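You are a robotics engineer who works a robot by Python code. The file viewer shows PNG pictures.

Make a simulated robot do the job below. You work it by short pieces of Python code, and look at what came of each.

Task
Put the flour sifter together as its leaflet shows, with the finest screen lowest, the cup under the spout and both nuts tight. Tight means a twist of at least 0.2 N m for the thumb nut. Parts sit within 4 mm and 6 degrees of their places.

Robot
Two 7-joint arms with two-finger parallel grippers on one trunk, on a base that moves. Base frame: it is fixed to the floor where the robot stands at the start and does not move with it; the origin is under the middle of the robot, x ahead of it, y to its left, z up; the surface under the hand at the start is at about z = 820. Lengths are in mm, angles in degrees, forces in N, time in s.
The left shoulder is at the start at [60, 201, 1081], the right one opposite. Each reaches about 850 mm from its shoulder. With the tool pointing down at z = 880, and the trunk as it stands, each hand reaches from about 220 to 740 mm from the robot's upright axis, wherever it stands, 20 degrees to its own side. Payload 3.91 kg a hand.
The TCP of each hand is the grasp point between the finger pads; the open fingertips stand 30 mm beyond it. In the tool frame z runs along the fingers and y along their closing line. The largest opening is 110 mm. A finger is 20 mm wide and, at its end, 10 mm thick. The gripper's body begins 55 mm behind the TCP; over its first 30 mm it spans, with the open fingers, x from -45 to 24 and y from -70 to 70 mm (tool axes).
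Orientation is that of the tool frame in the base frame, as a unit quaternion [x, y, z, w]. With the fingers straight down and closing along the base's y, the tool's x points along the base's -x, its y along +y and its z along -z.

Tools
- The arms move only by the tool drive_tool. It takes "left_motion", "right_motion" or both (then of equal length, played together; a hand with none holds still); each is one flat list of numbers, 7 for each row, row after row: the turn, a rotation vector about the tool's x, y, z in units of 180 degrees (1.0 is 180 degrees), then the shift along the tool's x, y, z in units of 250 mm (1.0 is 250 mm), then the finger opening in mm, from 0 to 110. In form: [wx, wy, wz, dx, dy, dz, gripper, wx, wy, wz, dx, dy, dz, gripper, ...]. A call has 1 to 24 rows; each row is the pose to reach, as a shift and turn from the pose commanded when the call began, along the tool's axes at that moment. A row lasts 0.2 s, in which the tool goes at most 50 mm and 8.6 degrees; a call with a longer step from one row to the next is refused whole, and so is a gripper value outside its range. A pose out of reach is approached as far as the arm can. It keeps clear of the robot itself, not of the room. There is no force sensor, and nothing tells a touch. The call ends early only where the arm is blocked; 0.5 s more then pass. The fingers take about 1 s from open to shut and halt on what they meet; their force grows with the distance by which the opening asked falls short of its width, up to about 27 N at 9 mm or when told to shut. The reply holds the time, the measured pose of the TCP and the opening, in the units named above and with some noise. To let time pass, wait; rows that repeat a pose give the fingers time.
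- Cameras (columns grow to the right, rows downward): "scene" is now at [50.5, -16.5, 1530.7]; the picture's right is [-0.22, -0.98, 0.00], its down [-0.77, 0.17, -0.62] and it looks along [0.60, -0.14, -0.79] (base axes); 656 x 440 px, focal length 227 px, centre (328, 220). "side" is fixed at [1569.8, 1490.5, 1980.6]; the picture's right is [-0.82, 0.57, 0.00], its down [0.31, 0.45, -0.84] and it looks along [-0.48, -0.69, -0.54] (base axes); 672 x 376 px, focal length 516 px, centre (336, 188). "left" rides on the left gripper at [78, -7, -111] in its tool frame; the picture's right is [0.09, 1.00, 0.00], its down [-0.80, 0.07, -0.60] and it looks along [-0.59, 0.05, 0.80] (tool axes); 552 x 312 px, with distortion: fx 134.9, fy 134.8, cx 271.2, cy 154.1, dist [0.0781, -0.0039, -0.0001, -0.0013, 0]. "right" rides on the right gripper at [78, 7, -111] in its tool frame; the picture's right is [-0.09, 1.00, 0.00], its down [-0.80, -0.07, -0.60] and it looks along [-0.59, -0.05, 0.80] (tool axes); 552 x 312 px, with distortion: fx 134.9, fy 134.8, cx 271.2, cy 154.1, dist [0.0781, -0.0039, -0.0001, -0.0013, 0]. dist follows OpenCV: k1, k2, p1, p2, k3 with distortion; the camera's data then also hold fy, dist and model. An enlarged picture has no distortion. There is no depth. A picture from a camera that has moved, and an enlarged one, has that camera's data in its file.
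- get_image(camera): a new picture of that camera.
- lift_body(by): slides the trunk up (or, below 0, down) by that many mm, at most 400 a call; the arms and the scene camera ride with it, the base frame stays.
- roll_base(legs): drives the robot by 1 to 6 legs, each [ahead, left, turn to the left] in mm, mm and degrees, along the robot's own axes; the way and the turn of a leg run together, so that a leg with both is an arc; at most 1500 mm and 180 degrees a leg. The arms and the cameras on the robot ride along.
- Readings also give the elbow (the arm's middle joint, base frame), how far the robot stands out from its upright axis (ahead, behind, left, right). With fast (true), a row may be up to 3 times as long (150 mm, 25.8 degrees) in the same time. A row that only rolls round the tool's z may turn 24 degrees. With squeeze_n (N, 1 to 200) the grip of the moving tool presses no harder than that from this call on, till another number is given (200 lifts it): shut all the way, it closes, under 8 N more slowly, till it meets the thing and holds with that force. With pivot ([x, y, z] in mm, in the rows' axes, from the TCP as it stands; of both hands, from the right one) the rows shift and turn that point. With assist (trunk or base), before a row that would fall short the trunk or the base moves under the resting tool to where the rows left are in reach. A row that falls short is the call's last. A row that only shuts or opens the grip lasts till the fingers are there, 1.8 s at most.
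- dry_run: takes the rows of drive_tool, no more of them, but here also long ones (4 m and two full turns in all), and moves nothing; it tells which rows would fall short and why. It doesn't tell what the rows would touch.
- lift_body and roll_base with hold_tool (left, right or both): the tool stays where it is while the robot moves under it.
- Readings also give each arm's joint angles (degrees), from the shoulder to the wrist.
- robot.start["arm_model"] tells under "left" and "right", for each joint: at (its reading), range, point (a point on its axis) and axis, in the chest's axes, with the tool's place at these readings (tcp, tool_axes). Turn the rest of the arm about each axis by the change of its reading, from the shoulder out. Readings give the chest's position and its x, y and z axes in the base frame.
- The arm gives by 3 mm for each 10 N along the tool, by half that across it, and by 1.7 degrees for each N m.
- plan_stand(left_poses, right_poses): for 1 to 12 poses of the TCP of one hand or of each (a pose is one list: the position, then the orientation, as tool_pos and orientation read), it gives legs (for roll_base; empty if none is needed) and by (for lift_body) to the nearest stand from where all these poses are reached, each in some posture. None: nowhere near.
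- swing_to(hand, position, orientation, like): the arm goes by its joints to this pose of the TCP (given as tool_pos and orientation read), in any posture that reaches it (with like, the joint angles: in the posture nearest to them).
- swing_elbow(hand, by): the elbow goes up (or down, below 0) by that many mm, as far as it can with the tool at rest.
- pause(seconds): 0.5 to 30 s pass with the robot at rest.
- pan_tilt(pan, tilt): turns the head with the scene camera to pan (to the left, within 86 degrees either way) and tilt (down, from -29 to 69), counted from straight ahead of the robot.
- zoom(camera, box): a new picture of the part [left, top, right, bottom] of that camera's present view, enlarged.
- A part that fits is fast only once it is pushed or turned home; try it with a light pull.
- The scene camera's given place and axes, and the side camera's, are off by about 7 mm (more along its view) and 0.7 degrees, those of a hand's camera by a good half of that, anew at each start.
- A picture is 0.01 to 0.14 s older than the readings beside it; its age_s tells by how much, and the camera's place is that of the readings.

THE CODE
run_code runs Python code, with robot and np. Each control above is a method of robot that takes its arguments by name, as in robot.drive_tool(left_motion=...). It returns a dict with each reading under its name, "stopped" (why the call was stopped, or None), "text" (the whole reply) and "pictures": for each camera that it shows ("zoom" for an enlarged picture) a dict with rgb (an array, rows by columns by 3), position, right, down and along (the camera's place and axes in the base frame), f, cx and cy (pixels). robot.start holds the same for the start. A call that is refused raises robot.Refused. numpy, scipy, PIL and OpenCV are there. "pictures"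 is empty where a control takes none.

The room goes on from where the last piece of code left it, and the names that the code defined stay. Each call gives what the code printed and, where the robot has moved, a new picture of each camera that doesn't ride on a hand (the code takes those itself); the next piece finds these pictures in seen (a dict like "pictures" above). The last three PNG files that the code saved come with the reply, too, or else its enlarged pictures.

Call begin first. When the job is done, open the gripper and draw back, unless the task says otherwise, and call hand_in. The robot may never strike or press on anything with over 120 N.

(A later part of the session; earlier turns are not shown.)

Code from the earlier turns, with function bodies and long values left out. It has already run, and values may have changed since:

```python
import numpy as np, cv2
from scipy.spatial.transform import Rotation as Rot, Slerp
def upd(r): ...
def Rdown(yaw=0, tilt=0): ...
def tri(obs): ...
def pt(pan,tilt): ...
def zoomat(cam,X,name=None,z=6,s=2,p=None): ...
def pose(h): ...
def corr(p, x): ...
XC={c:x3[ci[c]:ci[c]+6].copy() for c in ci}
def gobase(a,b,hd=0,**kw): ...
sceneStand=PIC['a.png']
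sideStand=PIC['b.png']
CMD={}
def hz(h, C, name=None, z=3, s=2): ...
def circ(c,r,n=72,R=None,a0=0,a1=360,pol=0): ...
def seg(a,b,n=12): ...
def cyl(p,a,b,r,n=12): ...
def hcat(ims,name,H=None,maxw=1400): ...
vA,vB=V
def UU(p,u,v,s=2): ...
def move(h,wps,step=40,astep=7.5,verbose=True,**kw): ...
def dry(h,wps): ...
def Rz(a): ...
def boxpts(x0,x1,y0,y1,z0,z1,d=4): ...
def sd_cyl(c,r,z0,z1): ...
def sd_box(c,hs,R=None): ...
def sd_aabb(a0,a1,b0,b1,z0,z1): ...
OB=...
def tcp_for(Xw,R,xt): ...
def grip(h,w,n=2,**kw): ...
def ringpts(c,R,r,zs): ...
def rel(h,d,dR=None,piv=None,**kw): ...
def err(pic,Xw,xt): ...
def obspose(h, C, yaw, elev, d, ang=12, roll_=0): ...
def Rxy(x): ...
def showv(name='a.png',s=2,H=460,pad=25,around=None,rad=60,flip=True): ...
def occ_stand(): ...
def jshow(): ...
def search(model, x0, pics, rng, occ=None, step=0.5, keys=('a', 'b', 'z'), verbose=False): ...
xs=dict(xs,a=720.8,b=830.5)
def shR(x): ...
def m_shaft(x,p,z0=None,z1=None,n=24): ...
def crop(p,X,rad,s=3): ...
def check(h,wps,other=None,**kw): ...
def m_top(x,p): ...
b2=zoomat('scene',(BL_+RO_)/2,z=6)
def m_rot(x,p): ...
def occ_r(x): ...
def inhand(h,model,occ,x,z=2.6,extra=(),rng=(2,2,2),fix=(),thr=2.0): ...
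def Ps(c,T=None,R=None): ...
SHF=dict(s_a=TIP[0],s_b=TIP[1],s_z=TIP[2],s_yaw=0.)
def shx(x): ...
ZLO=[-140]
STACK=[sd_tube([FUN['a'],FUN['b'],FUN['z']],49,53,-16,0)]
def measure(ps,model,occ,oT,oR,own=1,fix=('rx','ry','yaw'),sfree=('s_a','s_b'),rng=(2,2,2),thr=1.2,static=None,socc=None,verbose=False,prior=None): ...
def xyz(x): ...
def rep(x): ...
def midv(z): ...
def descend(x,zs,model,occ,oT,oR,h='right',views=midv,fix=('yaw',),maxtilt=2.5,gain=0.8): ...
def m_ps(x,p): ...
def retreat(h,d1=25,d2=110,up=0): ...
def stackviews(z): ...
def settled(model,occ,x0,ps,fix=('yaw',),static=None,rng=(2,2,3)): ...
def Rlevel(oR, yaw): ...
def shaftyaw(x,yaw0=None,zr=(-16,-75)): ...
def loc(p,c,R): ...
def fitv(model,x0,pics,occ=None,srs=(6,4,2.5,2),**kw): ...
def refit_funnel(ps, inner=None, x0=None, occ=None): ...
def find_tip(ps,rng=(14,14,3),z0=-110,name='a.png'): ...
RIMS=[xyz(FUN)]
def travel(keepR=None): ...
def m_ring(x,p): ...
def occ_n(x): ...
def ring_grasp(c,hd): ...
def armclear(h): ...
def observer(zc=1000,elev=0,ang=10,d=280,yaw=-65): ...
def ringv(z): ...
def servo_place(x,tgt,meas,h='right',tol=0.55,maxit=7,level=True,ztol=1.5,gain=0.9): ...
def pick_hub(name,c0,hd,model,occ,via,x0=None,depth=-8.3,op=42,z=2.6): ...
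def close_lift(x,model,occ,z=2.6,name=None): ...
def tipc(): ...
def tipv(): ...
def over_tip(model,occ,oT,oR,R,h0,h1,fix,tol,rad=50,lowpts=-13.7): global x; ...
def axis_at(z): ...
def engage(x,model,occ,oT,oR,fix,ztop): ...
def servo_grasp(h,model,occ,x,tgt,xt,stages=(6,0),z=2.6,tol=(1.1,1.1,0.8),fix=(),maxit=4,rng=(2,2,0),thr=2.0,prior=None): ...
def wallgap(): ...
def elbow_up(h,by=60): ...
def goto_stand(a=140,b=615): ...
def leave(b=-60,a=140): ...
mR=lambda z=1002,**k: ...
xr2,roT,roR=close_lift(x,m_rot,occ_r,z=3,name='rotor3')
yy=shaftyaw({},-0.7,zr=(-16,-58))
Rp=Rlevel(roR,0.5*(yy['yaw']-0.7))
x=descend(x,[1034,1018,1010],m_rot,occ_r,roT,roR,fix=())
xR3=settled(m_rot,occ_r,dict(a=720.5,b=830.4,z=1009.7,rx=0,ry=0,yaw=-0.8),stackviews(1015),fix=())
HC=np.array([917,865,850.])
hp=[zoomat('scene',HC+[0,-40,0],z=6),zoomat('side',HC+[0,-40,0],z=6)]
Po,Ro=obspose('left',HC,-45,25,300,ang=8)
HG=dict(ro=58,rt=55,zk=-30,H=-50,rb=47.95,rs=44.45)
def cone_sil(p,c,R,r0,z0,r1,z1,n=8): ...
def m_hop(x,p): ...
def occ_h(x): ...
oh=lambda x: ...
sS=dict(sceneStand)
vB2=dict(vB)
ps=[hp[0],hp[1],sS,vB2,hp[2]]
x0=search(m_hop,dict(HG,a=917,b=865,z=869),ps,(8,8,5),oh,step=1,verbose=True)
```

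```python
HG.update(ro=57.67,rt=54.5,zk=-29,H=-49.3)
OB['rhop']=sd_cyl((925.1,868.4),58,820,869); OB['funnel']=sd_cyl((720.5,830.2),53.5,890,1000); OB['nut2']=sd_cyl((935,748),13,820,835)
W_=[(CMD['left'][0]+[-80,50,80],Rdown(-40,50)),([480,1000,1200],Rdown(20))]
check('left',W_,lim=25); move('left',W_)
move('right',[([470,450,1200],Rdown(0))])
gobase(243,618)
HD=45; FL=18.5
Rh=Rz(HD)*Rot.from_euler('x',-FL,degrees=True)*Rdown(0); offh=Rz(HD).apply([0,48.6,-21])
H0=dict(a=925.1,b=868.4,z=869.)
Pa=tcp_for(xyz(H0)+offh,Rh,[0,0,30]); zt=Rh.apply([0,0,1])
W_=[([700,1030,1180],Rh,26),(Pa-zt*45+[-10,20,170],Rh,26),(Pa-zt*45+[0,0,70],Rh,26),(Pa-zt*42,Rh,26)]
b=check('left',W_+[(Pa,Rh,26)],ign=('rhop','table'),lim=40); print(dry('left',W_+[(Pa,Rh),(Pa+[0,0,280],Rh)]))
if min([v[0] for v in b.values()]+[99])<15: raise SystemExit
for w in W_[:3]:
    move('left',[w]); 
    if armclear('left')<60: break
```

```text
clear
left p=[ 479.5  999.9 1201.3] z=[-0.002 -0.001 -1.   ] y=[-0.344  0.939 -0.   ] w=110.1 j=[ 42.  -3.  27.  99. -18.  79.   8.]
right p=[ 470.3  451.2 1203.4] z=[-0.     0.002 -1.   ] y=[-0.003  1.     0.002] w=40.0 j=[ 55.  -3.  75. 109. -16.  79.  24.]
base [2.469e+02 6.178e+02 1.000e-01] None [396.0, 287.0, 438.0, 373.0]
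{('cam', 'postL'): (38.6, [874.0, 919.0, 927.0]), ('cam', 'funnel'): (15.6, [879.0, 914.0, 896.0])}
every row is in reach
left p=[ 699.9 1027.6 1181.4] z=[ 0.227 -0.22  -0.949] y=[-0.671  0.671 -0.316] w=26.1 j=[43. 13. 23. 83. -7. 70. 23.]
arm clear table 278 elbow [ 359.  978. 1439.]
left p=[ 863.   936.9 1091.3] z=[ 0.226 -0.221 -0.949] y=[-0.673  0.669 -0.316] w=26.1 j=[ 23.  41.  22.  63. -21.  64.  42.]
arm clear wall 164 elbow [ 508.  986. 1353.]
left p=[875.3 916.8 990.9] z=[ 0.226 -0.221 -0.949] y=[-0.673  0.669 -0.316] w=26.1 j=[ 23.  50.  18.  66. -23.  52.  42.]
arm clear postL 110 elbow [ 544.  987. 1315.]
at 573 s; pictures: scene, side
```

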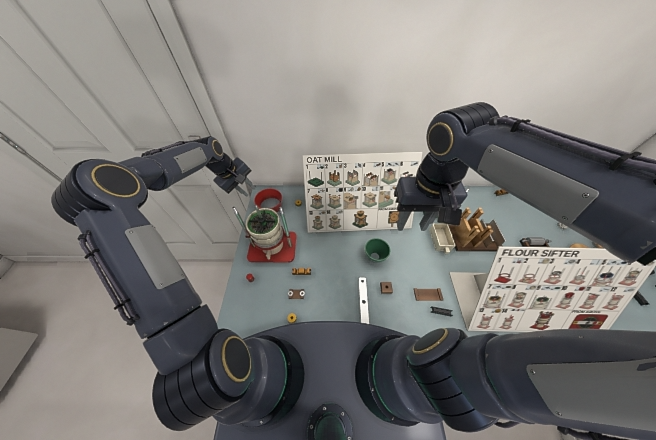

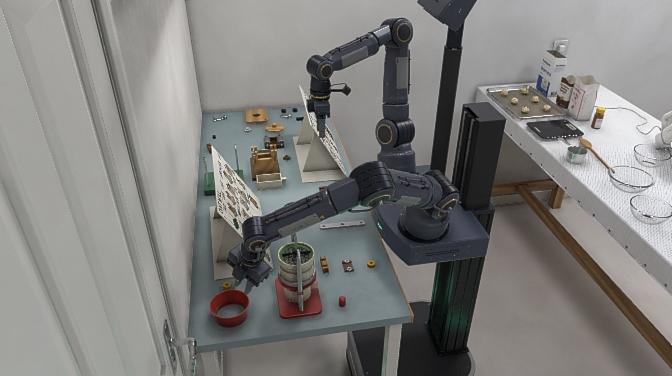

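```python
move('left',[W_[3]]); armclear('left'); upd(robot.pause(seconds=0.5))
f=hz('left',xyz(H0),z=2.1)
x=fitv(m_hop,search(m_hop,H0,[f],(6,6,2),occ_h,step=0.7),[f],occ_h,srs=(4,3,2)); showv('b.png',s=2,H=280,pad=50)
d=err(f,xyz(x)+offh-zt*26,[0,0,30]); print(d); rel('left',d,verbose=False)
f=hz('left',xyz(H0),z=2.1); x=fitv(m_hop,search(m_hop,x,[f],(2,2,1),occ_h),[f],occ_h,srs=(3,2))
d=err(f,xyz(x)+offh,[0,0,30]); print(d); rel('left',d,verbose=False)
x,f=servo_grasp('left',m_hop,occ_h,x,offh,[0,0,30],stages=(0,),z=2.1,tol=(1.1,1.1,1.2)); armclear('left')
grip('left',0,3); rel('left',[3,3,45]); upd(robot.pause(seconds=0.5)); del OB['rhop']
xn,hoT,hoR=inhand('left',m_hop,occ_h,dict(x,a=x['a']+3,b=x['b']+3,z=x['z']+45,rx=0,ry=0),z=2.1,extra=[zoomat('side',xyz(x)+[0,0,45],z=6)],rng=(3,3,3))
print(hoT); showv('a.png',s=2,H=280)
```

```text
left p=[875.  914.8 917.1] z=[ 0.226 -0.221 -0.949] y=[-0.673  0.669 -0.316] w=26.1 j=[ 25.  57.  18.  67. -25.  45.  42.]
arm clear postL 59 elbow [ 563.  991. 1277.]
{'a': 926.67, 'b': 867.5, 'z': 868.78} | inl ['143/184'] med [0.15]
[  5.36965144  -0.6391019  -17.35966657]
{'a': 926.28, 'b': 867.68, 'z': 868.87} | inl ['150/184'] med [0.16]
[  5.53387514  -5.55334807 -23.78546917]
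0 [ 1.07 -2.45  0.75] {'a': 926.1, 'b': 868.1, 'z': 868.3}
0 [ 0.82 -0.89 -0.38] {'a': 925.7, 'b': 868.2, 'z': 867.0}
arm clear postL 37 elbow [ 579.  989. 1244.]
left width 2.6 dev [ 0.2 -1.3  0.5]
left p=[888.2 912.4 920.4] z=[ 0.225 -0.219 -0.949] y=[-0.673  0.67  -0.314] w=2.6 j=[ 23.  59.  17.  63. -24.  47.  42.]
{'a': 930.52, 'b': 871.91, 'z': 912.11, 'rx': 0.12, 'ry': -0.37} | inl ['113/184', '110/212'] med [0.25 0.12]
[  0.55649818 -53.33160545  25.78531632]
at 579 s; pictures: scene, side, b.png, a.png
```

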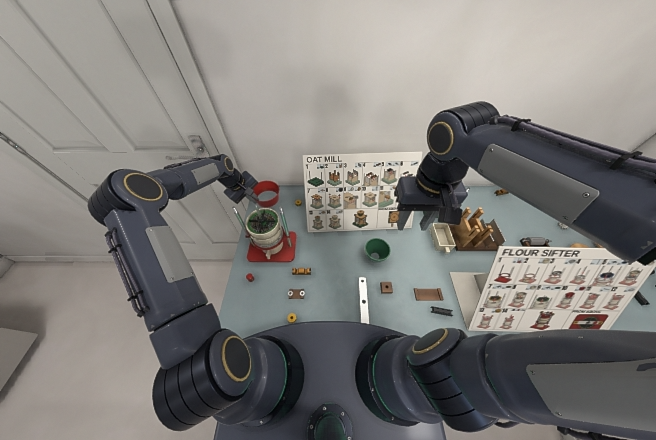

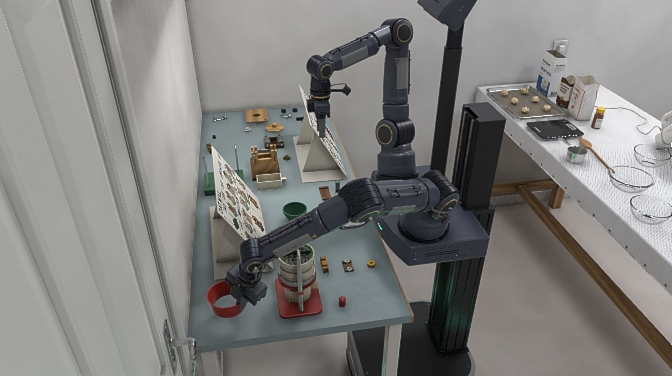

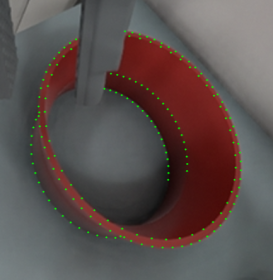

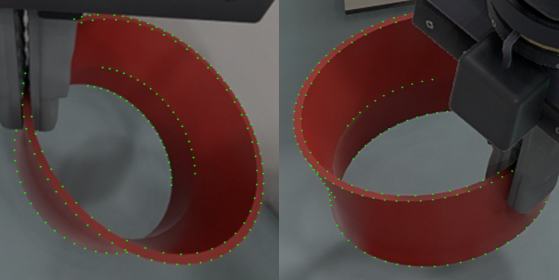

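```python
load=np.concatenate([ringpts(hoT,hoR,57.7,[0]),ringpts(hoT,hoR,48,[-29,-49])])
Rp=Rlevel(hoR,0); C0=np.array([720.9,829.8,0])
W_=[(Ps([925,875,1142],hoT),Rp),(Ps(C0+[0,0,1142],hoT),Rp)]
b=check('left',W_+[(Ps(C0+[0,0,1036],hoT),Rp)],extra=load,lim=20,ign=('funnel','sring')); print(dry('left',W_))
if min([v[0] for v in b.values()]+[99])<4: raise SystemExit
move('left',W_); armclear('left')
Po,Ro=obspose('right',[720,830,1025],65,3,285,ang=8); print(Po)
WR=[(Po+[-40,-60,90],Rdown(45,45),110),(Po,Ro,110)]
b=check('right',WR,lim=30); print(dry('right',WR))
if not b: move('right',WR); armclear('right')
upd(robot.pause(seconds=0.5))
def hopv(z):
    c=[720,830,z-25]; return [hz('left',c,z=1.9),hz('right',c,z=2.7),zoomat('side',c,z=4),zoomat('scene',c,z=4.5)]
mH=lambda z=1045,**k:measure(hopv(z),m_hop,occ_h,hoT,hoR,own=0,fix=('yaw',),sfree=(),**k)
x=mH(1130,rng=(3,3,3),verbose=True); print(x['kin']-xyz(x))
rel('left',[C0[0]-x['a'],C0[1]-x['b'],1080-x['z']],step=33,verbose=False); x=mH(1070,verbose=True); print(x['kin']-xyz(x))
showv('a.png',s=2,H=330,around=[720,830,1040],rad=85)
```

```text
{('load', 'postL'): (6.6, [680.0, 872.0, 1067.0]), ('load', 'postR'): (5.8, [680.0, 872.0, 1067.0])}
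every row is in reach
left p=[ 678.9  869.3 1150.5] z=[ 0.215 -0.219 -0.952] y=[-0.675  0.671 -0.307] w=2.6 j=[ 26.   7.  24. 105. -11.  56.  46.]
arm clear postL 238 elbow [ 345.  951. 1458.]
[ 658.4016345   681.33846782 1095.30286935]
clear
every row is in reach
right p=[ 659.1  679.3 1093.3] z=[ 0.418  0.888 -0.191] y=[-0.905  0.426 -0.004] w=110.0 j=[-12.  39.   4. 129. -52. -51.  -0.]
arm clear ghop 205 elbow [ 509.  363. 1410.]
{'a': 719.33, 'b': 830.2, 'z': 1142.0, 'rx': 0.24, 'ry': 0.22, 'yaw': np.float64(0.17)} | inl ['255/434', '165/320', '278/462', '278/462'] med [0.33 0.22 0.25 0.29]
[ 0.66650545 -0.24586652 -1.15303062]
{'a': 720.47, 'b': 827.45, 'z': 1082.88, 'rx': 0.34, 'ry': 0.3, 'yaw': np.float64(0.14)} | inl ['259/434', '138/320', '254/462', '286/434'] med [0.29 0.43 0.26 0.3 ]
[ 0.42062824 -0.13309835 -0.61001081]
at 587 s; pictures: scene, side, a.png
```

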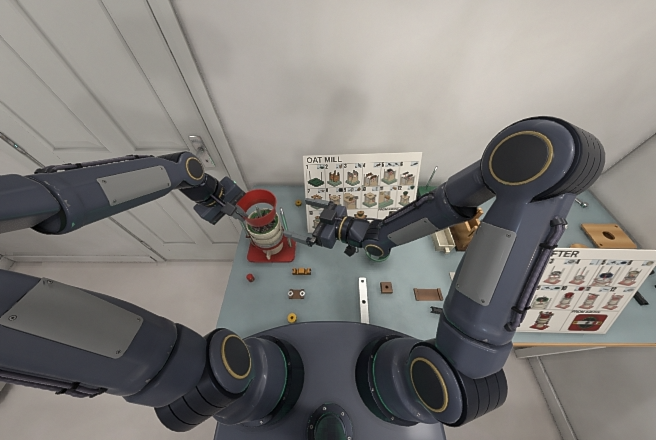

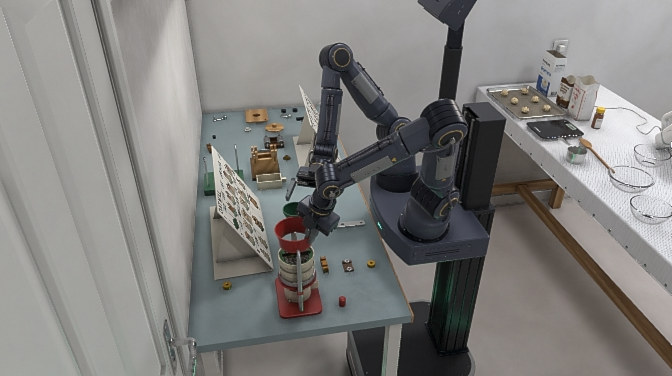

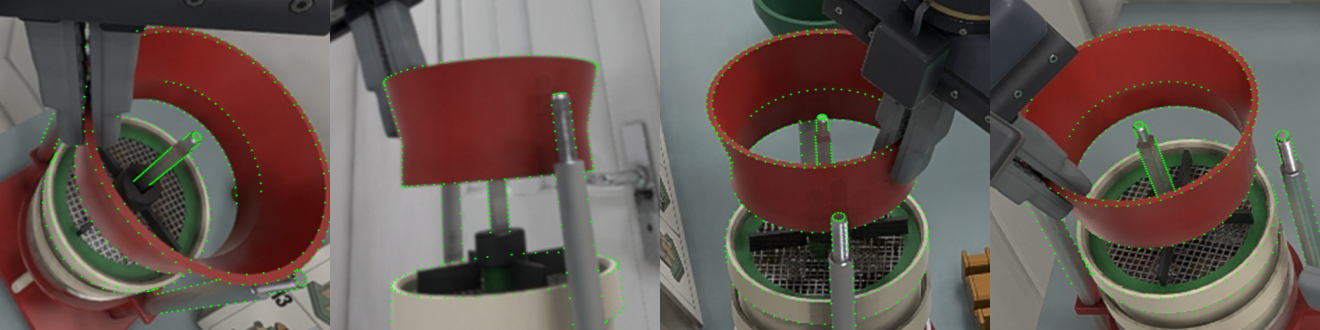

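```python
x=servo_place(x,[720.9,829.8,1053],mH,h='left',tol=0.9,ztol=2)
x=servo_place(x,[720.9,829.7,1046.5],mH,h='left',tol=0.6,ztol=1.5)
for z in(1039.5,1036.2):
    rel('left',[(720.9-x['a'])*.5,(829.8-x['b'])*.5,z-x['z']],verbose=False); x=mH()
    print(np.round(xyz(x),2),np.round([x['rx'],x['ry']],2),np.round(x['kin']-xyz(x),1),np.round(pose('left')[0]-CMD['left'][0],1))
    if abs(x['z']-z)>2.5: break
showv('a.png',s=2,H=330,around=[720,830,1020],rad=85)
```

```text
[ 0.31  2.66 -0.67] rot [-0.02 -0.11  0.07] kin-fit [ 0.5 -0.2 -0.6]
[0.06 0.11 0.23] rot [-0.03 -0.04  0.1 ] kin-fit [ 0.6 -0.2 -0.6]
[ 0.19 -0.3  -0.38] rot [-0.04 -0.04  0.08] kin-fit [ 0.6 -0.2 -0.7]
[ 720.05  830.3  1038.46] [-0.03 -0.12] [ 0.5 -0.2 -0.4] [-1.4  0.6  1.4]
[ 721.04  829.92 1036.82] [ 0.01 -0.13] [ 0.5 -0.2 -0.4] [-1.   0.9  2.7]
at 591 s; pictures: scene, side, a.png
```

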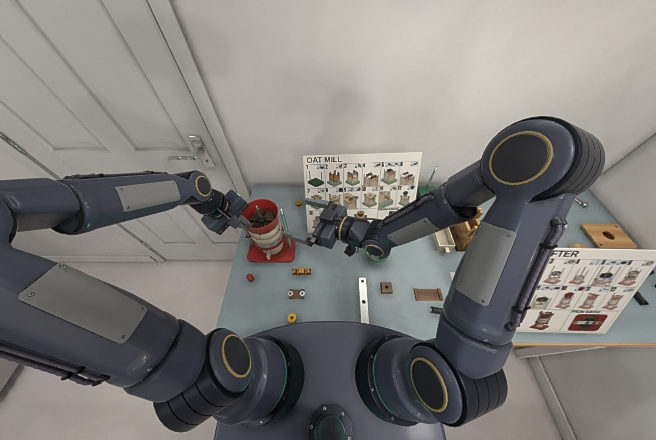

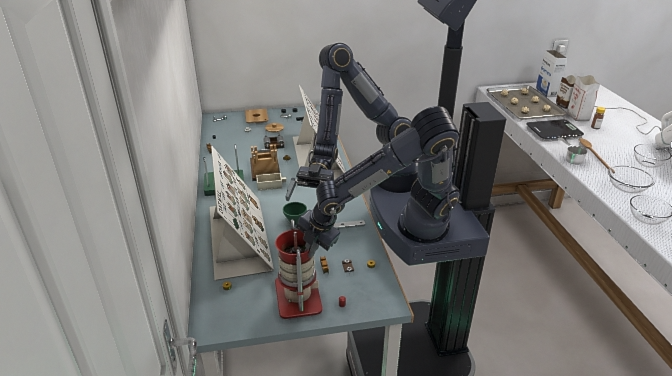

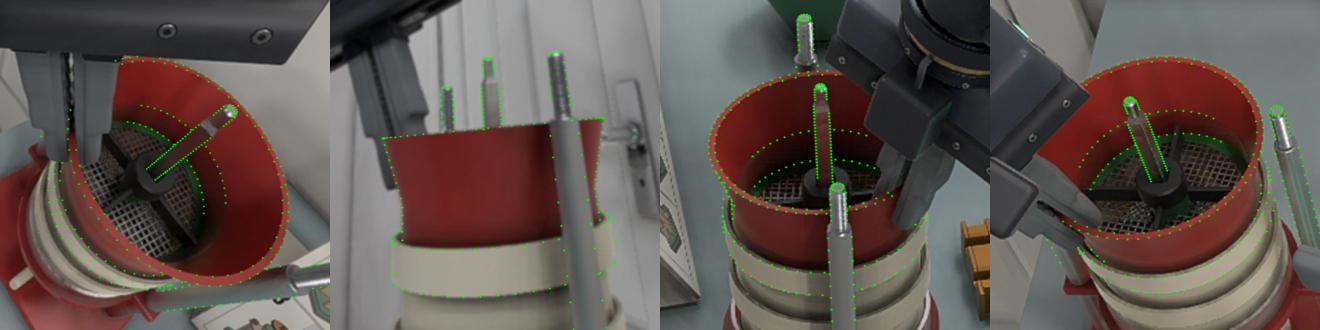

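```python
grip('left',22,2)
p,R=CMD['left']; zt=R.apply([0,0,1]); W_=[(p-zt*40,R),(p-zt*40+[-30,40,50],R)]
check('left',W_,ign=('funnel',)); move('left',W_,step=20); upd(robot.pause(seconds=0.5))
xH=settled(m_hop,occ_h,dict(a=721,b=829.9,z=1036.4,rx=0,ry=0,yaw=0),[hz('right',[720,830,1020],z=2.7),zoomat('side',[720,830,1020],z=4),zoomat('scene',[720,830,1020],z=4.5)])
showv('b.png',s=2,H=260,around=[720,830,1020],rad=85)
STACK.extend(occ_h(xH)); OB['funnel']=sd_cyl((720.8,830),58,890,1037); ZLO[0]=-45
move('left',[([520,1000,1190],Rdown(0),110)])
WR=[(CMD['right'][0]+[-50,-80,30],Rdown(45,45),110),([570,500,1080],Rdown(0),50)]
check('right',WR,lim=30); move('right',WR); gobase(190,618)
move('right',[([550,500,960],Rdown(0),50)]); upd(robot.pause(seconds=0.5))
BC=np.array([513,500.3,829.])
bv=[hz('right',BC,z=2.0),zoomat('side',BC,z=6),zoomat('scene',BC,z=6)]
hcat([crop(p,BC,95,2) for p in bv],'a.png',H=380)
```

```text
left width 22.4 dev [-0.9  0.7  2.7]
clear
left p=[ 644.   921.5 1131.4] z=[ 0.223 -0.227 -0.948] y=[-0.673  0.668 -0.319] w=22.4 j=[ 34.   2.  19. 110.  -4.  54.  30.]
{'a': 720.92, 'b': 829.96, 'z': 1036.17, 'rx': 0.15, 'ry': -0.17, 'yaw': 0, 's_a': 720.57, 's_b': 830.8} | inl ['133/320', '313/462', '297/434'] med [0.3  0.26 0.22]
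left p=[ 520.1 1001.5 1191.5] z=[-0.004 -0.001 -1.   ] y=[-0.001  1.    -0.001] w=110.1 j=[ 39. -14.  13. 109. -15.  77. -23.]
clear
right p=[ 572.3  501.3 1079.4] z=[ 0.004 -0.001 -1.   ] y=[-0.001  1.    -0.001] w=50.2 j=[-40.  14. -16. 123. -18.  53.  36.]
base [ 1.865e+02  6.160e+02 -2.000e-01] None [382.0, 287.0, 455.0, 331.0]
right p=[550.  502.8 959. ] z=[ 0.003 -0.004 -1.   ] y=[-0.001  1.    -0.004] w=50.2 j=[-31.  36. -17. 122. -19.  30.  34.]
at 602 s; pictures: scene, side, b.png, a.png
```

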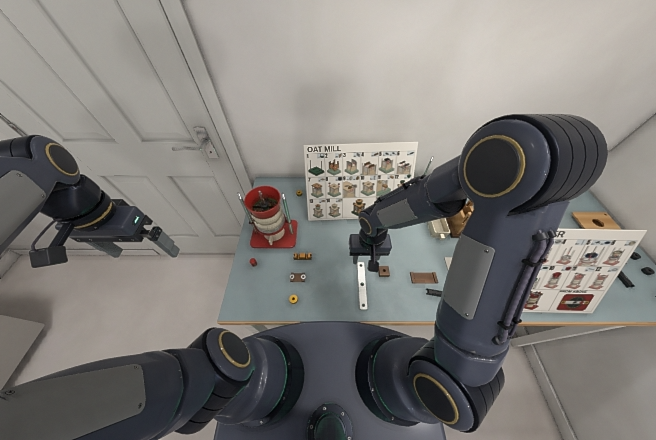

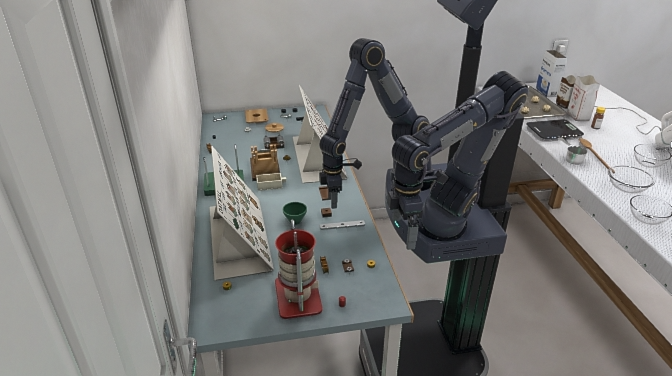

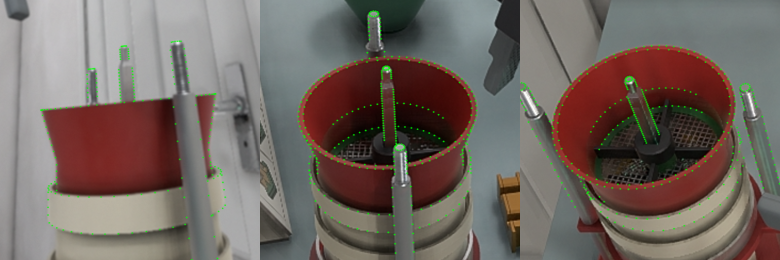

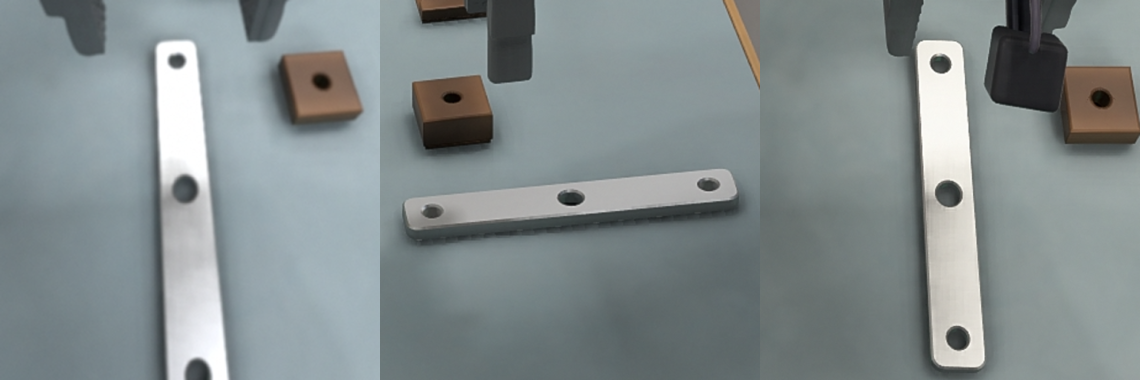

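```python
BG=dict(L=82,w=12,t=8.5,d=70,rh=5.3,rc=6.7)
def m_bar(x,p):
    g=dict(BG); g.update(x); R=shR(x); c=xyz(x); W=lambda a,b,z:c+R.apply([a,b,z]); f,el=loc(p,c,R); q=R.inv().apply(p['position']-c); L=[]
    up=el>0
    for s in(1,-1):
        near=s*q[1]>g['w']; z=(-g['t']+.3 if near else -.3) if up else (-.3 if near else -g['t']+.3)
        L+=[seg(W(-g['L']+6,s*g['w'],z),W(g['L']-6,s*g['w'],z),26)]
        near=s*q[0]>g['L']; z=(-g['t']+.3 if near else -.3) if up else (-.3 if near else -g['t']+.3)
        L+=[seg(W(s*g['L'],-g['w']+5,z),W(s*g['L'],g['w']-5,z),6)]
    if el>20: L+=[circ(W(g['d'],0,0),g['rh'],18,R),circ(W(-g['d'],0,0),g['rh'],18,R),circ(c,g['rc'],18,R)]
    return L
def occ_bar(x):
    R=shR(x); return [sd_box(xyz(x)+R.apply([0,0,-BG['t']/2]),[BG['L']-1,BG['w']-.3,BG['t']/2-.3],R)]
x0=search(m_bar,dict(BG,a=513,b=500.3,z=829,yaw=-1.7),bv,(3,3,2),occ_bar)
xb=fitv(m_bar,x0,bv,occ_bar,jit=(0.08,0.7),srs=(4,3,2,1.5)); showv('b.png',s=2,H=300); BG={k:xb[k] for k in BG}
Ra=Rdown(xb['yaw']); x=dict(a=xb['a'],b=xb['b'],z=xb['z'],yaw=xb['yaw'])
W_=[(tcp_for(xyz(x)+[0,0,12],Ra,[0,0,30]),Ra,42)]
check('right',W_+[(W_[0][0]-[0,0,19],Ra,42)],ign=('bar','table'),lim=25); move('right',W_)
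x,f=servo_grasp('right',m_bar,occ_bar,x,np.array([0,0,-6.3]),[0,0,30],stages=(6,0),z=1.9,tol=(1.3,1.0,0.9),rng=(2,2,2))
grip('right',0,3); rel('right',[0,0,35]); upd(robot.pause(seconds=0.5)); del OB['bar']
xn,baT,baR=inhand('right',m_bar,occ_bar,dict(x,z=x['z']+35,rx=0,ry=0),z=1.9,extra=[zoomat('side',xyz(x)+[0,0,35],z=6),zoomat('scene',xyz(x)+[0,0,35],z=6)],rng=(3,3,3))
print(baT); showv('a.png',s=2,H=280)
```

```text
{'L': 83.33, 'w': 12.31, 't': 7.48, 'd': 69.98, 'rh': 5.49, 'rc': 6.69, 'a': 513.07, 'b': 501.36, 'z': 826.21, 'yaw': -1.83} | inl ['98/118', '100/118', '98/118'] med [0.33 0.13 0.21]
clear
right p=[512.1 502.4 867.9] z=[-0.003 -0.007 -1.   ] y=[ 0.034  0.999 -0.007] w=42.1 j=[-31.  54. -21. 127. -20.   8.  39.]
6 [ -0.25  -0.44 -11.23] {'a': 512.3, 'b': 501.8, 'z': 828.3, 'yaw': -2.3}
0 [-0.61  0.24 -8.21] {'a': 512.4, 'b': 501.4, 'z': 826.9, 'yaw': -2.4}
0 [-1.82 -0.69  1.32] {'a': 510.9, 'b': 502.2, 'z': 828.5, 'yaw': -2.3}
0 [-0.18 -0.23  1.35] {'a': 512.3, 'b': 501.6, 'z': 828.6, 'yaw': -2.2}
0 [ 2.9   0.28 -0.87] {'a': 512.9, 'b': 501.3, 'z': 825.5, 'yaw': -2.2}
right width 25.1 dev [-0.9  1.1 -2. ]
right p=[507.9 500.4 886. ] z=[-0.004 -0.001 -1.   ] y=[ 0.034  0.999 -0.001] w=25.1 j=[-32.  49. -21. 129. -20.  10.  38.]
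{'a': 509.89, 'b': 501.43, 'z': 862.02, 'yaw': -1.69, 'rx': -1.48, 'ry': -0.44} | inl ['52/118', '80/118', '39/118'] med [0.34 0.18 0.48]
[-1.36807795  0.20230419 24.07350955]
at 608 s; pictures: scene, side, b.png, a.png
```

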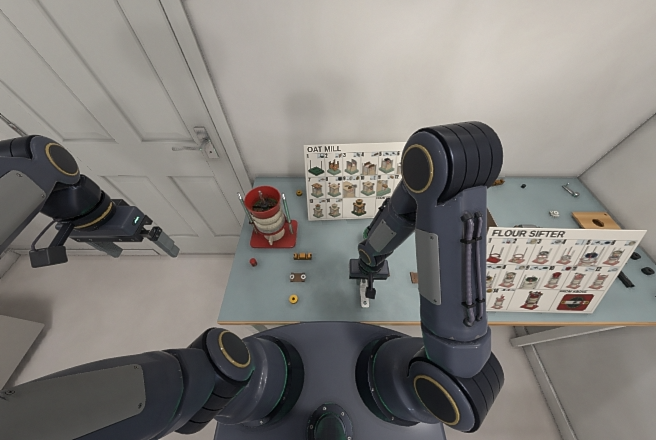

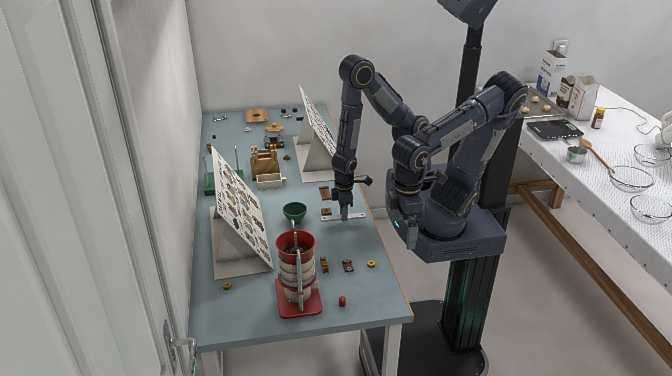

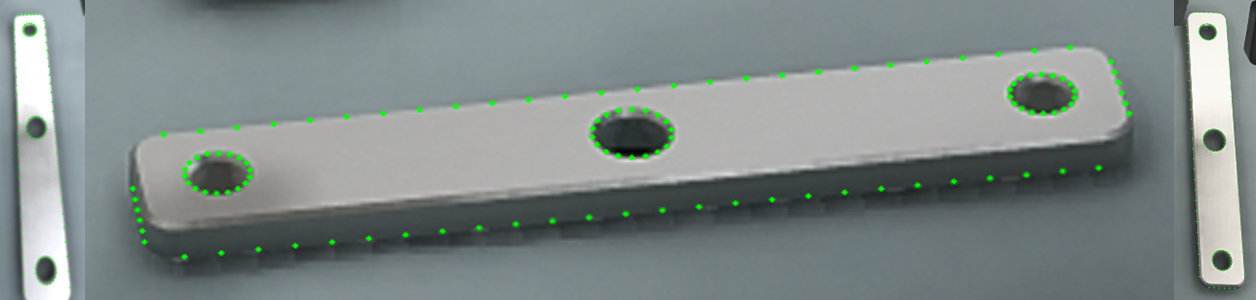

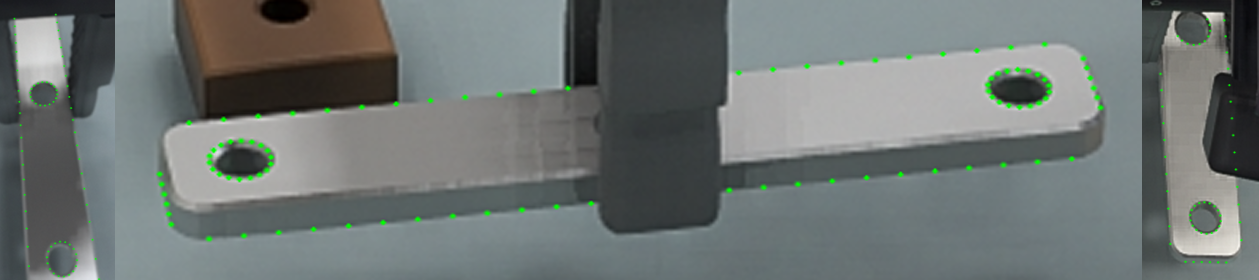

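```python
xn,baT,baR=inhand('right',m_bar,occ_bar,dict(xn,rx=0.0),z=1.9,extra=[zoomat('side',xyz(xn),z=6)],rng=(1,1,1),fix=('rx',)); print(baT)
move('right',[([530,520,1130],Rdown(20))]); gobase(243,618)
Rp=Rlevel(baR,89.6); C0=np.array([720.8,830.5,0])
load=baR.apply(boxpts(-83,83,-13,13,-8,0))+baT
W_=[(Ps([600,650,1110],baT),Rlevel(baR,70)),(Ps([690,800,1105],baT),Rp),(Ps(C0+[0,0,1098],baT),Rp)]
b=check('right',W_,extra=load,lim=20); print(dry('right',W_))
if min([v[0] for v in b.values()]+[99])<10: raise SystemExit
move('right',W_); armclear('right')
observer(zc=1060,elev=0,ang=8,d=270,yaw=-50); upd(robot.pause(seconds=0.5))
RIMS.append(xyz(xH))
def m_hrim(p):
    c=xyz(xH); f,el=loc(p,c,Rot.identity()); return [circ(c,57.67,64) if el>8 else circ(c,57.67,32,a0=f-85,a1=f+85)]
def m_ps(x,p): return m_top(x,p)+m_shaft(shx(x),p,z0=-32,n=10)+m_hrim(p)
def barv(): 
    c=[720,830,1062]; return [hz('left',c,z=2.8),hz('right',[720,805,1062],z=1.7),zoomat('side',c,z=4.5)]
mB=lambda **k:measure(barv(),m_bar,occ_bar,baT,baR,fix=('ry',),**k)
x=mB(rng=(3,3,3),verbose=True); print(x['kin']-xyz(x)); showv('a.png',s=2,H=420,around=[720,830,1070],rad=95)
```

```text
{'a': 510.41, 'b': 501.84, 'z': 861.2, 'yaw': -1.51, 'rx': 0.0, 'ry': -0.46} | inl ['55/118', '84/118'] med [0.39 0.36]
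[-1.68104158  0.1671634  24.64864933]
right p=[ 531.7  518.6 1128. ] z=[ 0.001 -0.002 -1.   ] y=[-0.341  0.94  -0.002] w=25.1 j=[-38.  13. -10. 114. -17.  64.  17.]
base [ 2.418e+02  6.188e+02 -1.000e-01] None [399.0, 287.0, 455.0, 338.0]
{('load', 'shaft'): (18.0, [721.0, 829.0, 1123.0])}
every row is in reach
right p=[ 719.7  828.7 1122.7] z=[ 0.002 -0.008 -1.   ] y=[-1.     0.018 -0.002] w=25.1 j=[-44.  69.   8.  38. -21.  89. -37.]
arm clear shaft 201 elbow [ 525.  583. 1338.]
clear
left p=[ 628.8  949.1 1119. ] z=[ 0.639 -0.755 -0.146] y=[0.763 0.646 0.002] w=110.1 j=[  20.   23.  -41.  117.   74.   93. -153.]
{'a': 721.32, 'b': 830.23, 'z': 1099.78, 'rx': -0.25, 'ry': np.float64(0.04), 'yaw': 88.81, 's_a': 721.0, 's_b': 829.83} | inl ['126/224', '91/328', '143/328'] med [0.19 0.21 0.21]
[-0.16603209 -0.02265065  0.14444513]
at 619 s; pictures: scene, side, a.png
```

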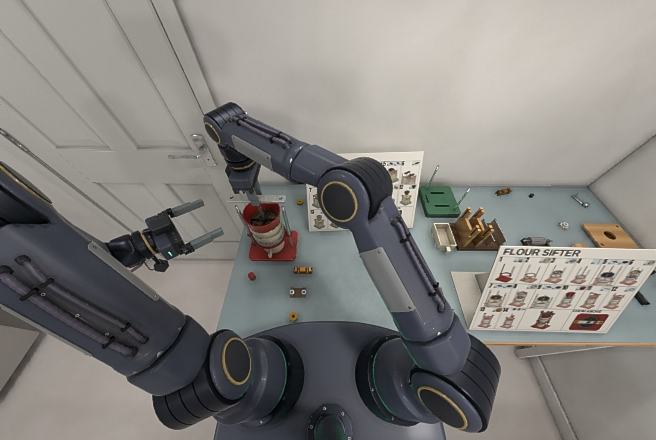

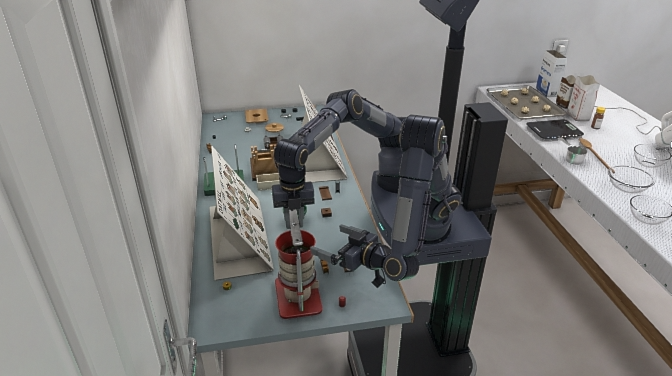

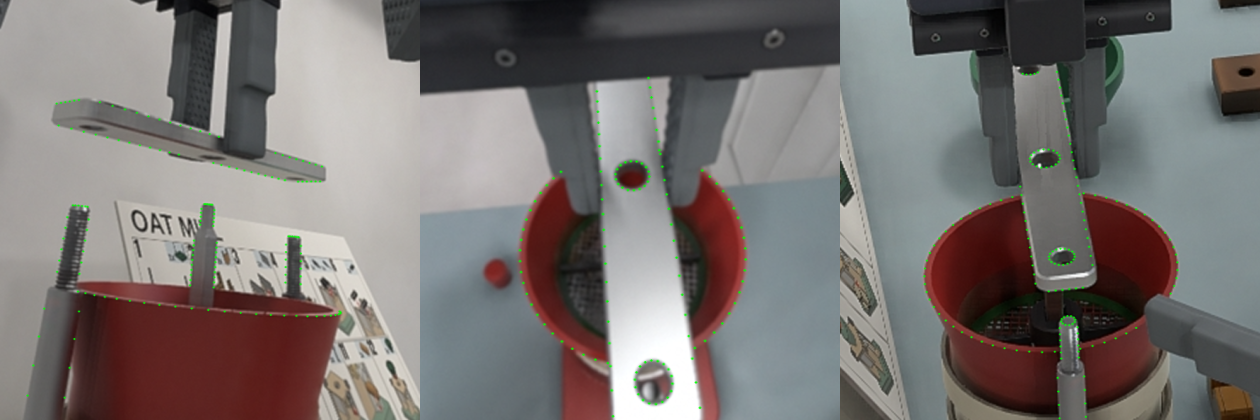

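```python
def servo_bar(x,z,tol=0.6,maxit=6):
    for i in range(maxit):
        e=np.array([xs['a'],xs['b'],z])-xyz(x); dy=90+xs['yaw']-x['yaw']
        if np.abs(e[:2]).max()<tol and abs(e[2])<1.5 and abs(dy)<0.35 and abs(x['rx'])<0.4: break
        rel('right',e*[.9,.9,1],Rz(dy)*Rot.from_euler('x',-x['rx'],degrees=True),xyz(x),verbose=False); x=mB()
        print(np.round(xyz(x)-[xs['a'],xs['b'],z],2),'rx,yaw',np.round([x['rx'],x['yaw']],2),'tip',np.round([x['s_a'],x['s_b']],1),'kin-fit',np.round(x['kin']-xyz(x),1))
    return x
x=servo_bar(x,1085,tol=1.0); x=servo_bar(x,1076)
showv('a.png',s=3,H=420,around=[720,830,1065],rad=90)
```

```text
[-0.27  0.17 -0.85] rx,yaw [-0.34 89.61] tip [721.6 829.2] kin-fit [-0.1  0.1  0. ]
[0.16 0.47 0.29] rx,yaw [ 0.16 89.65] tip [721.1 829.6] kin-fit [-0.2  0.1 -0.1]
at 620 s; pictures: scene, side, a.png
```

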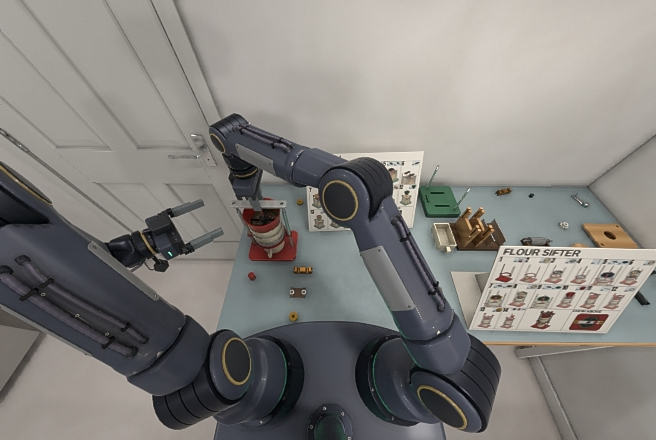

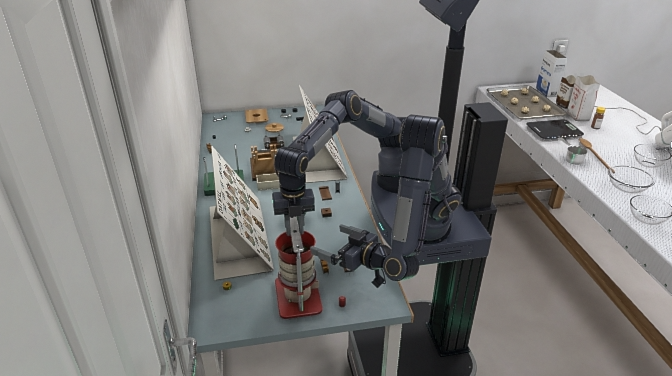

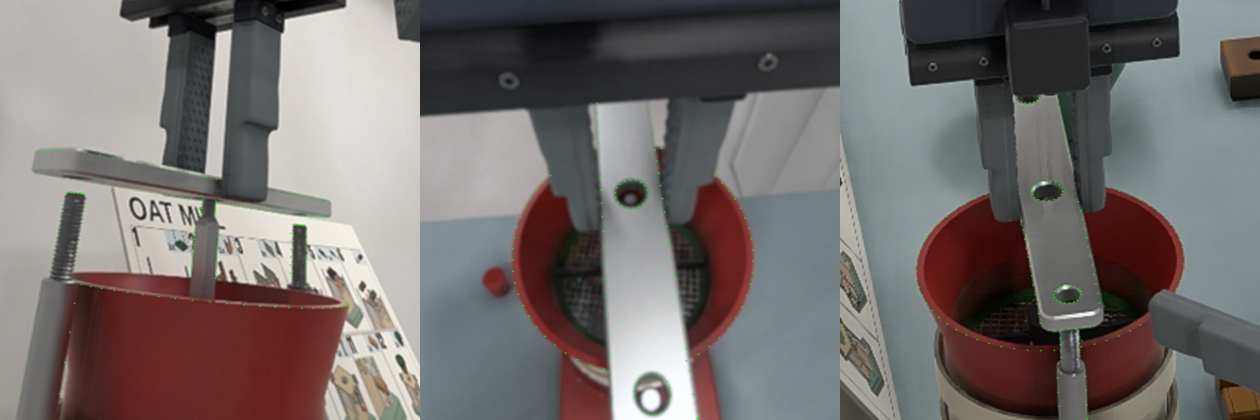

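```python
for z in(1066,1055,1045):
    rel('right',[(xs['a']-x['a'])*.7,(xs['b']-x['b'])*.7,z-x['z']],verbose=False); x=mB()
    print(np.round(xyz(x),2),np.round([x['rx'],x['yaw']],2),np.round(x['kin']-xyz(x),1),np.round(pose('right')[0]-CMD['right'][0],1))
    if abs(x['z']-z)>2.5 or abs(x['rx'])>1.2: print('halt'); break
showv('a.png',s=3,H=400,around=[720,830,1050],rad=90)
```

```text
[ 721.1   830.51 1065.23] [ 0.1  90.04] [ 1.2 -2.2  1.8] [ 0.6 -1.3 -1. ]
[ 720.33  830.09 1056.26] [7.000e-02 8.952e+01] [-0.1 -0.  -1. ] [ 0.  -0.2 -0.7]
[ 720.36  831.13 1046.1 ] [-2.000e-02  8.975e+01] [ 0.  -0.  -0.9] [ 0.6 -0.   1.3]
at 622 s; pictures: scene, side, a.png
```

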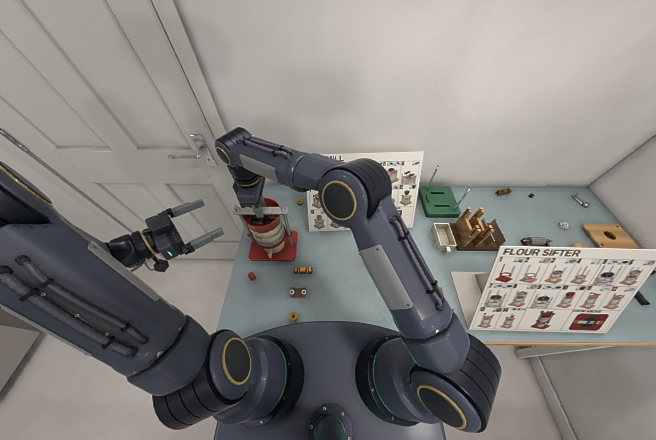

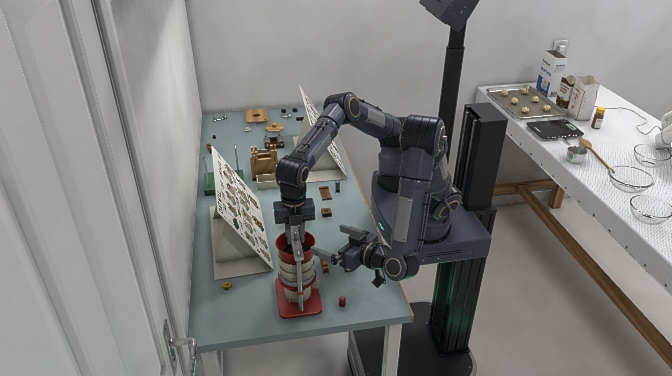

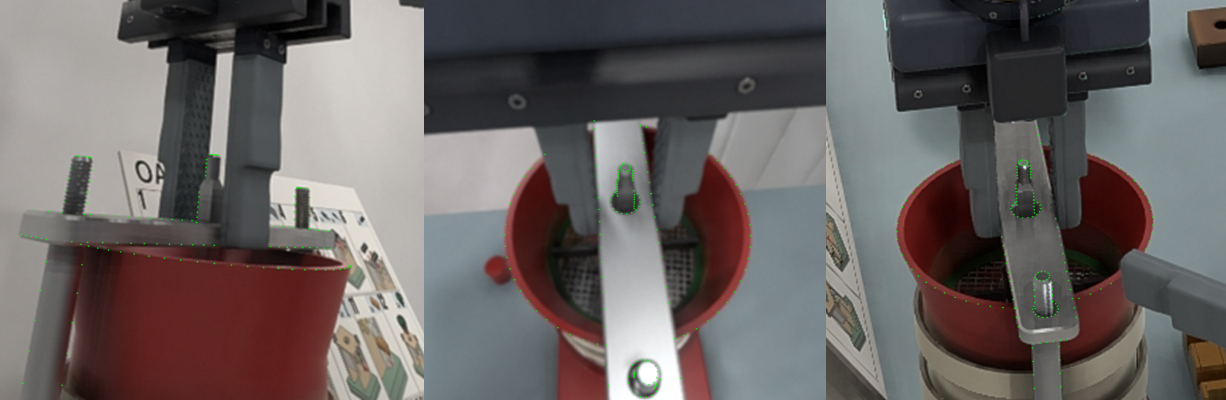

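```python
grip('right',42,2); p,R=CMD['right']
move('right',[(p+[0,0,55],R)],step=28); upd(robot.pause(seconds=0.5))
xBar=settled(m_bar,occ_bar,dict(a=720.6,b=830.5,z=1045,rx=0,ry=0,yaw=89.6),barv(),fix=('ry',)); showv('b.png',s=2,H=260,around=[720,830,1050],rad=90)
STACK.extend(occ_bar(xBar)); OB['bar']=sd_aabb(707,734,747,914,1036,1046); ZLO[0]=-25
WC=np.array([538,722,832.])
W_=[([620,720,1130],Rdown(45)),([585,715,1000],Rdown(0),24),([575,722,905],Rdown(0),24)]
b=check('right',W_,lim=25)
if min([v[0] for v in b.values()]+[99])<15: raise SystemExit
move('right',W_); armclear('right'); upd(robot.pause(seconds=0.5))
wv=[hz('right',WC,'a.png',z=6,s=1.5),zoomat('side',WC,z=6)]
hcat([crop(wv[1],WC,40,4)],'c.png',H=300)
```

```text
right width 42.3 dev [ 0.1 -0.2 -0.3]
right p=[ 720.6  830.2 1120.4] z=[-0.002 -0.003 -1.   ] y=[-1.     0.005  0.002] w=42.3 j=[-44.  69.   8.  39. -21.  88. -38.]
{'a': 720.36, 'b': 831.26, 'z': 1046.04, 'rx': 0.09, 'ry': 0, 'yaw': 89.71, 's_a': 720.43, 's_b': 830.78} | inl ['117/224', '148/328', '207/328'] med [0.33 0.48 0.21]
{('finger', 'shaft'): (23.0, [713.0, 820.0, 1123.0])}
right p=[574.1 721.4 904.4] z=[ 0.    -0.002 -1.   ] y=[ 0.002  1.    -0.002] w=24.2 j=[-54.  62. -12. 102.  -7.  31.  53.]
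arm clear funnel 89 elbow [ 479.  594. 1377.]
at 628 s; pictures: scene, side, b.png, a.png, c.png
```

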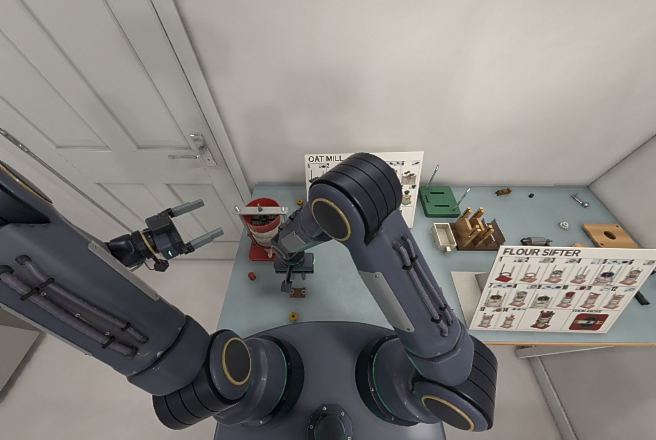

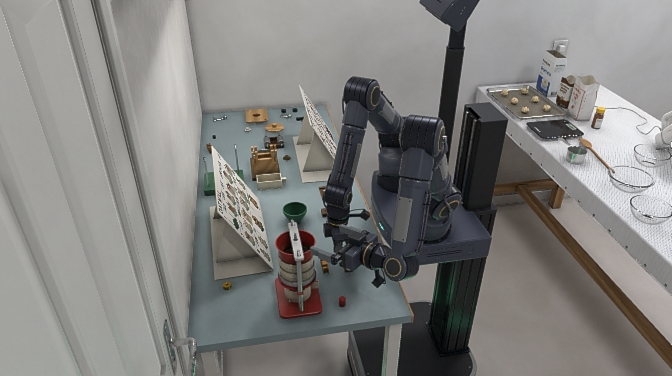

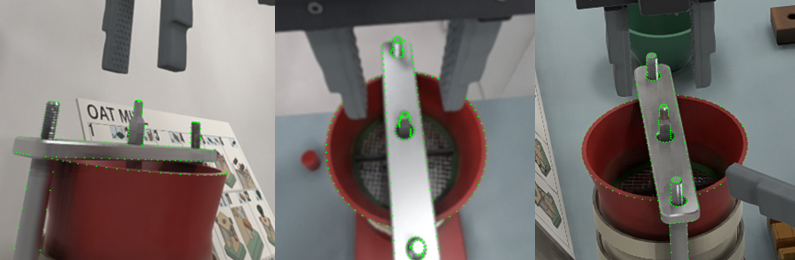

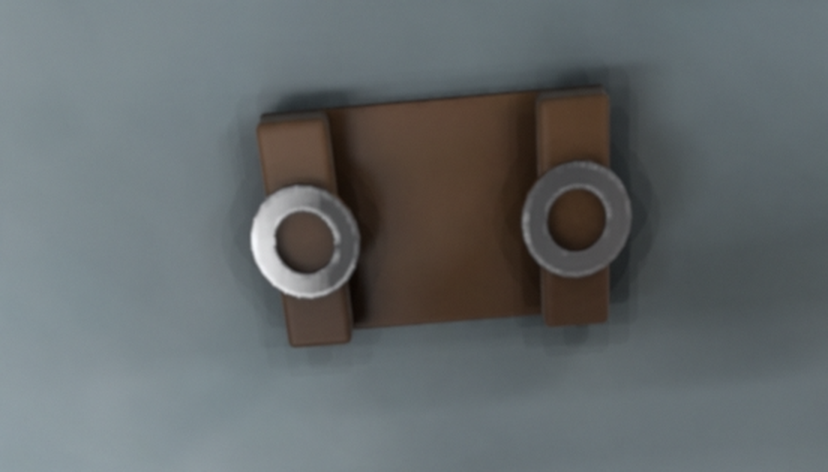

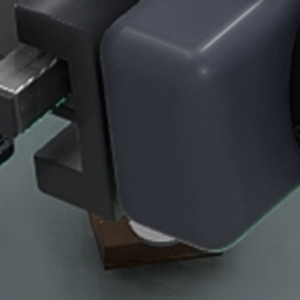

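```python
WG=dict(ro=8,ri=4.4,t=1.8)
def m_was(x,p):
    g=dict(WG); g.update(x); R=Rxy(x); c=xyz(x); f,el=loc(p,c,R); D=lambda z:c+R.apply([0,0,z])
    if el>12: return [circ(c,g['ro'],16,R,a0=f+95,a1=f+265),circ(D(-g['t']),g['ro'],16,R,a0=f-85,a1=f+85),circ(c,g['ri'],10,R,a0=f-80,a1=f+80),circ(D(-g['t']*0.8),g['ri'],8,R,a0=f+120,a1=f+240)]
    s=el>0
    return [circ(D(0 if s else -g['t']),g['ro'],14,R,a0=f+100,a1=f+260),circ(D(-g['t'] if s else 0),g['ro'],14,R,a0=f-80,a1=f+80)]+cyl(p,D(-.3),D(-g['t']+.3),g['ro'],2)
occ_w=lambda x:[]
sdS=corr(sideStand,XC['side']); sdS['cam']='side'
WS=[]
for uv,uv2 in(((305,241),(956,357)),((577,218),(973,411))):
    X,e=tri([UU(wv[0],*uv,1.5),UU(sdS,*uv2)]); print(X,e)
    ps=[wv[0],sdS,b2]
    x0=search(m_was,dict(WG,a=X[0],b=X[1],z=X[2]),ps,(1,1,2))
    WS.append(fitv(m_was,x0,ps,None,jit=(0.08,0.8),srs=(3,2,1.5),prior={'t':(1.8,0.5)}))
showv('a.png',s=5,H=260,pad=40)
```

```text
[540.7862625  707.14896384 829.38754149] [0.06, 0.06]
{'ro': 7.88, 'ri': 4.47, 't': 0.72, 'a': 541.18, 'b': 706.19, 'z': 827.59} | inl ['42/50', '19/50', '50/50'] med [0.17 0.74 0.07]
[540.98975749 746.95183654 829.30832895] [0.18, 0.18]
{'ro': 7.89, 'ri': 4.33, 't': 0.71, 'a': 540.63, 'b': 745.98, 'z': 829.87} | inl ['50/50', '50/50', '50/50'] med [0.17 0.1  0.13]
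at 628 s; pictures: a.png
```

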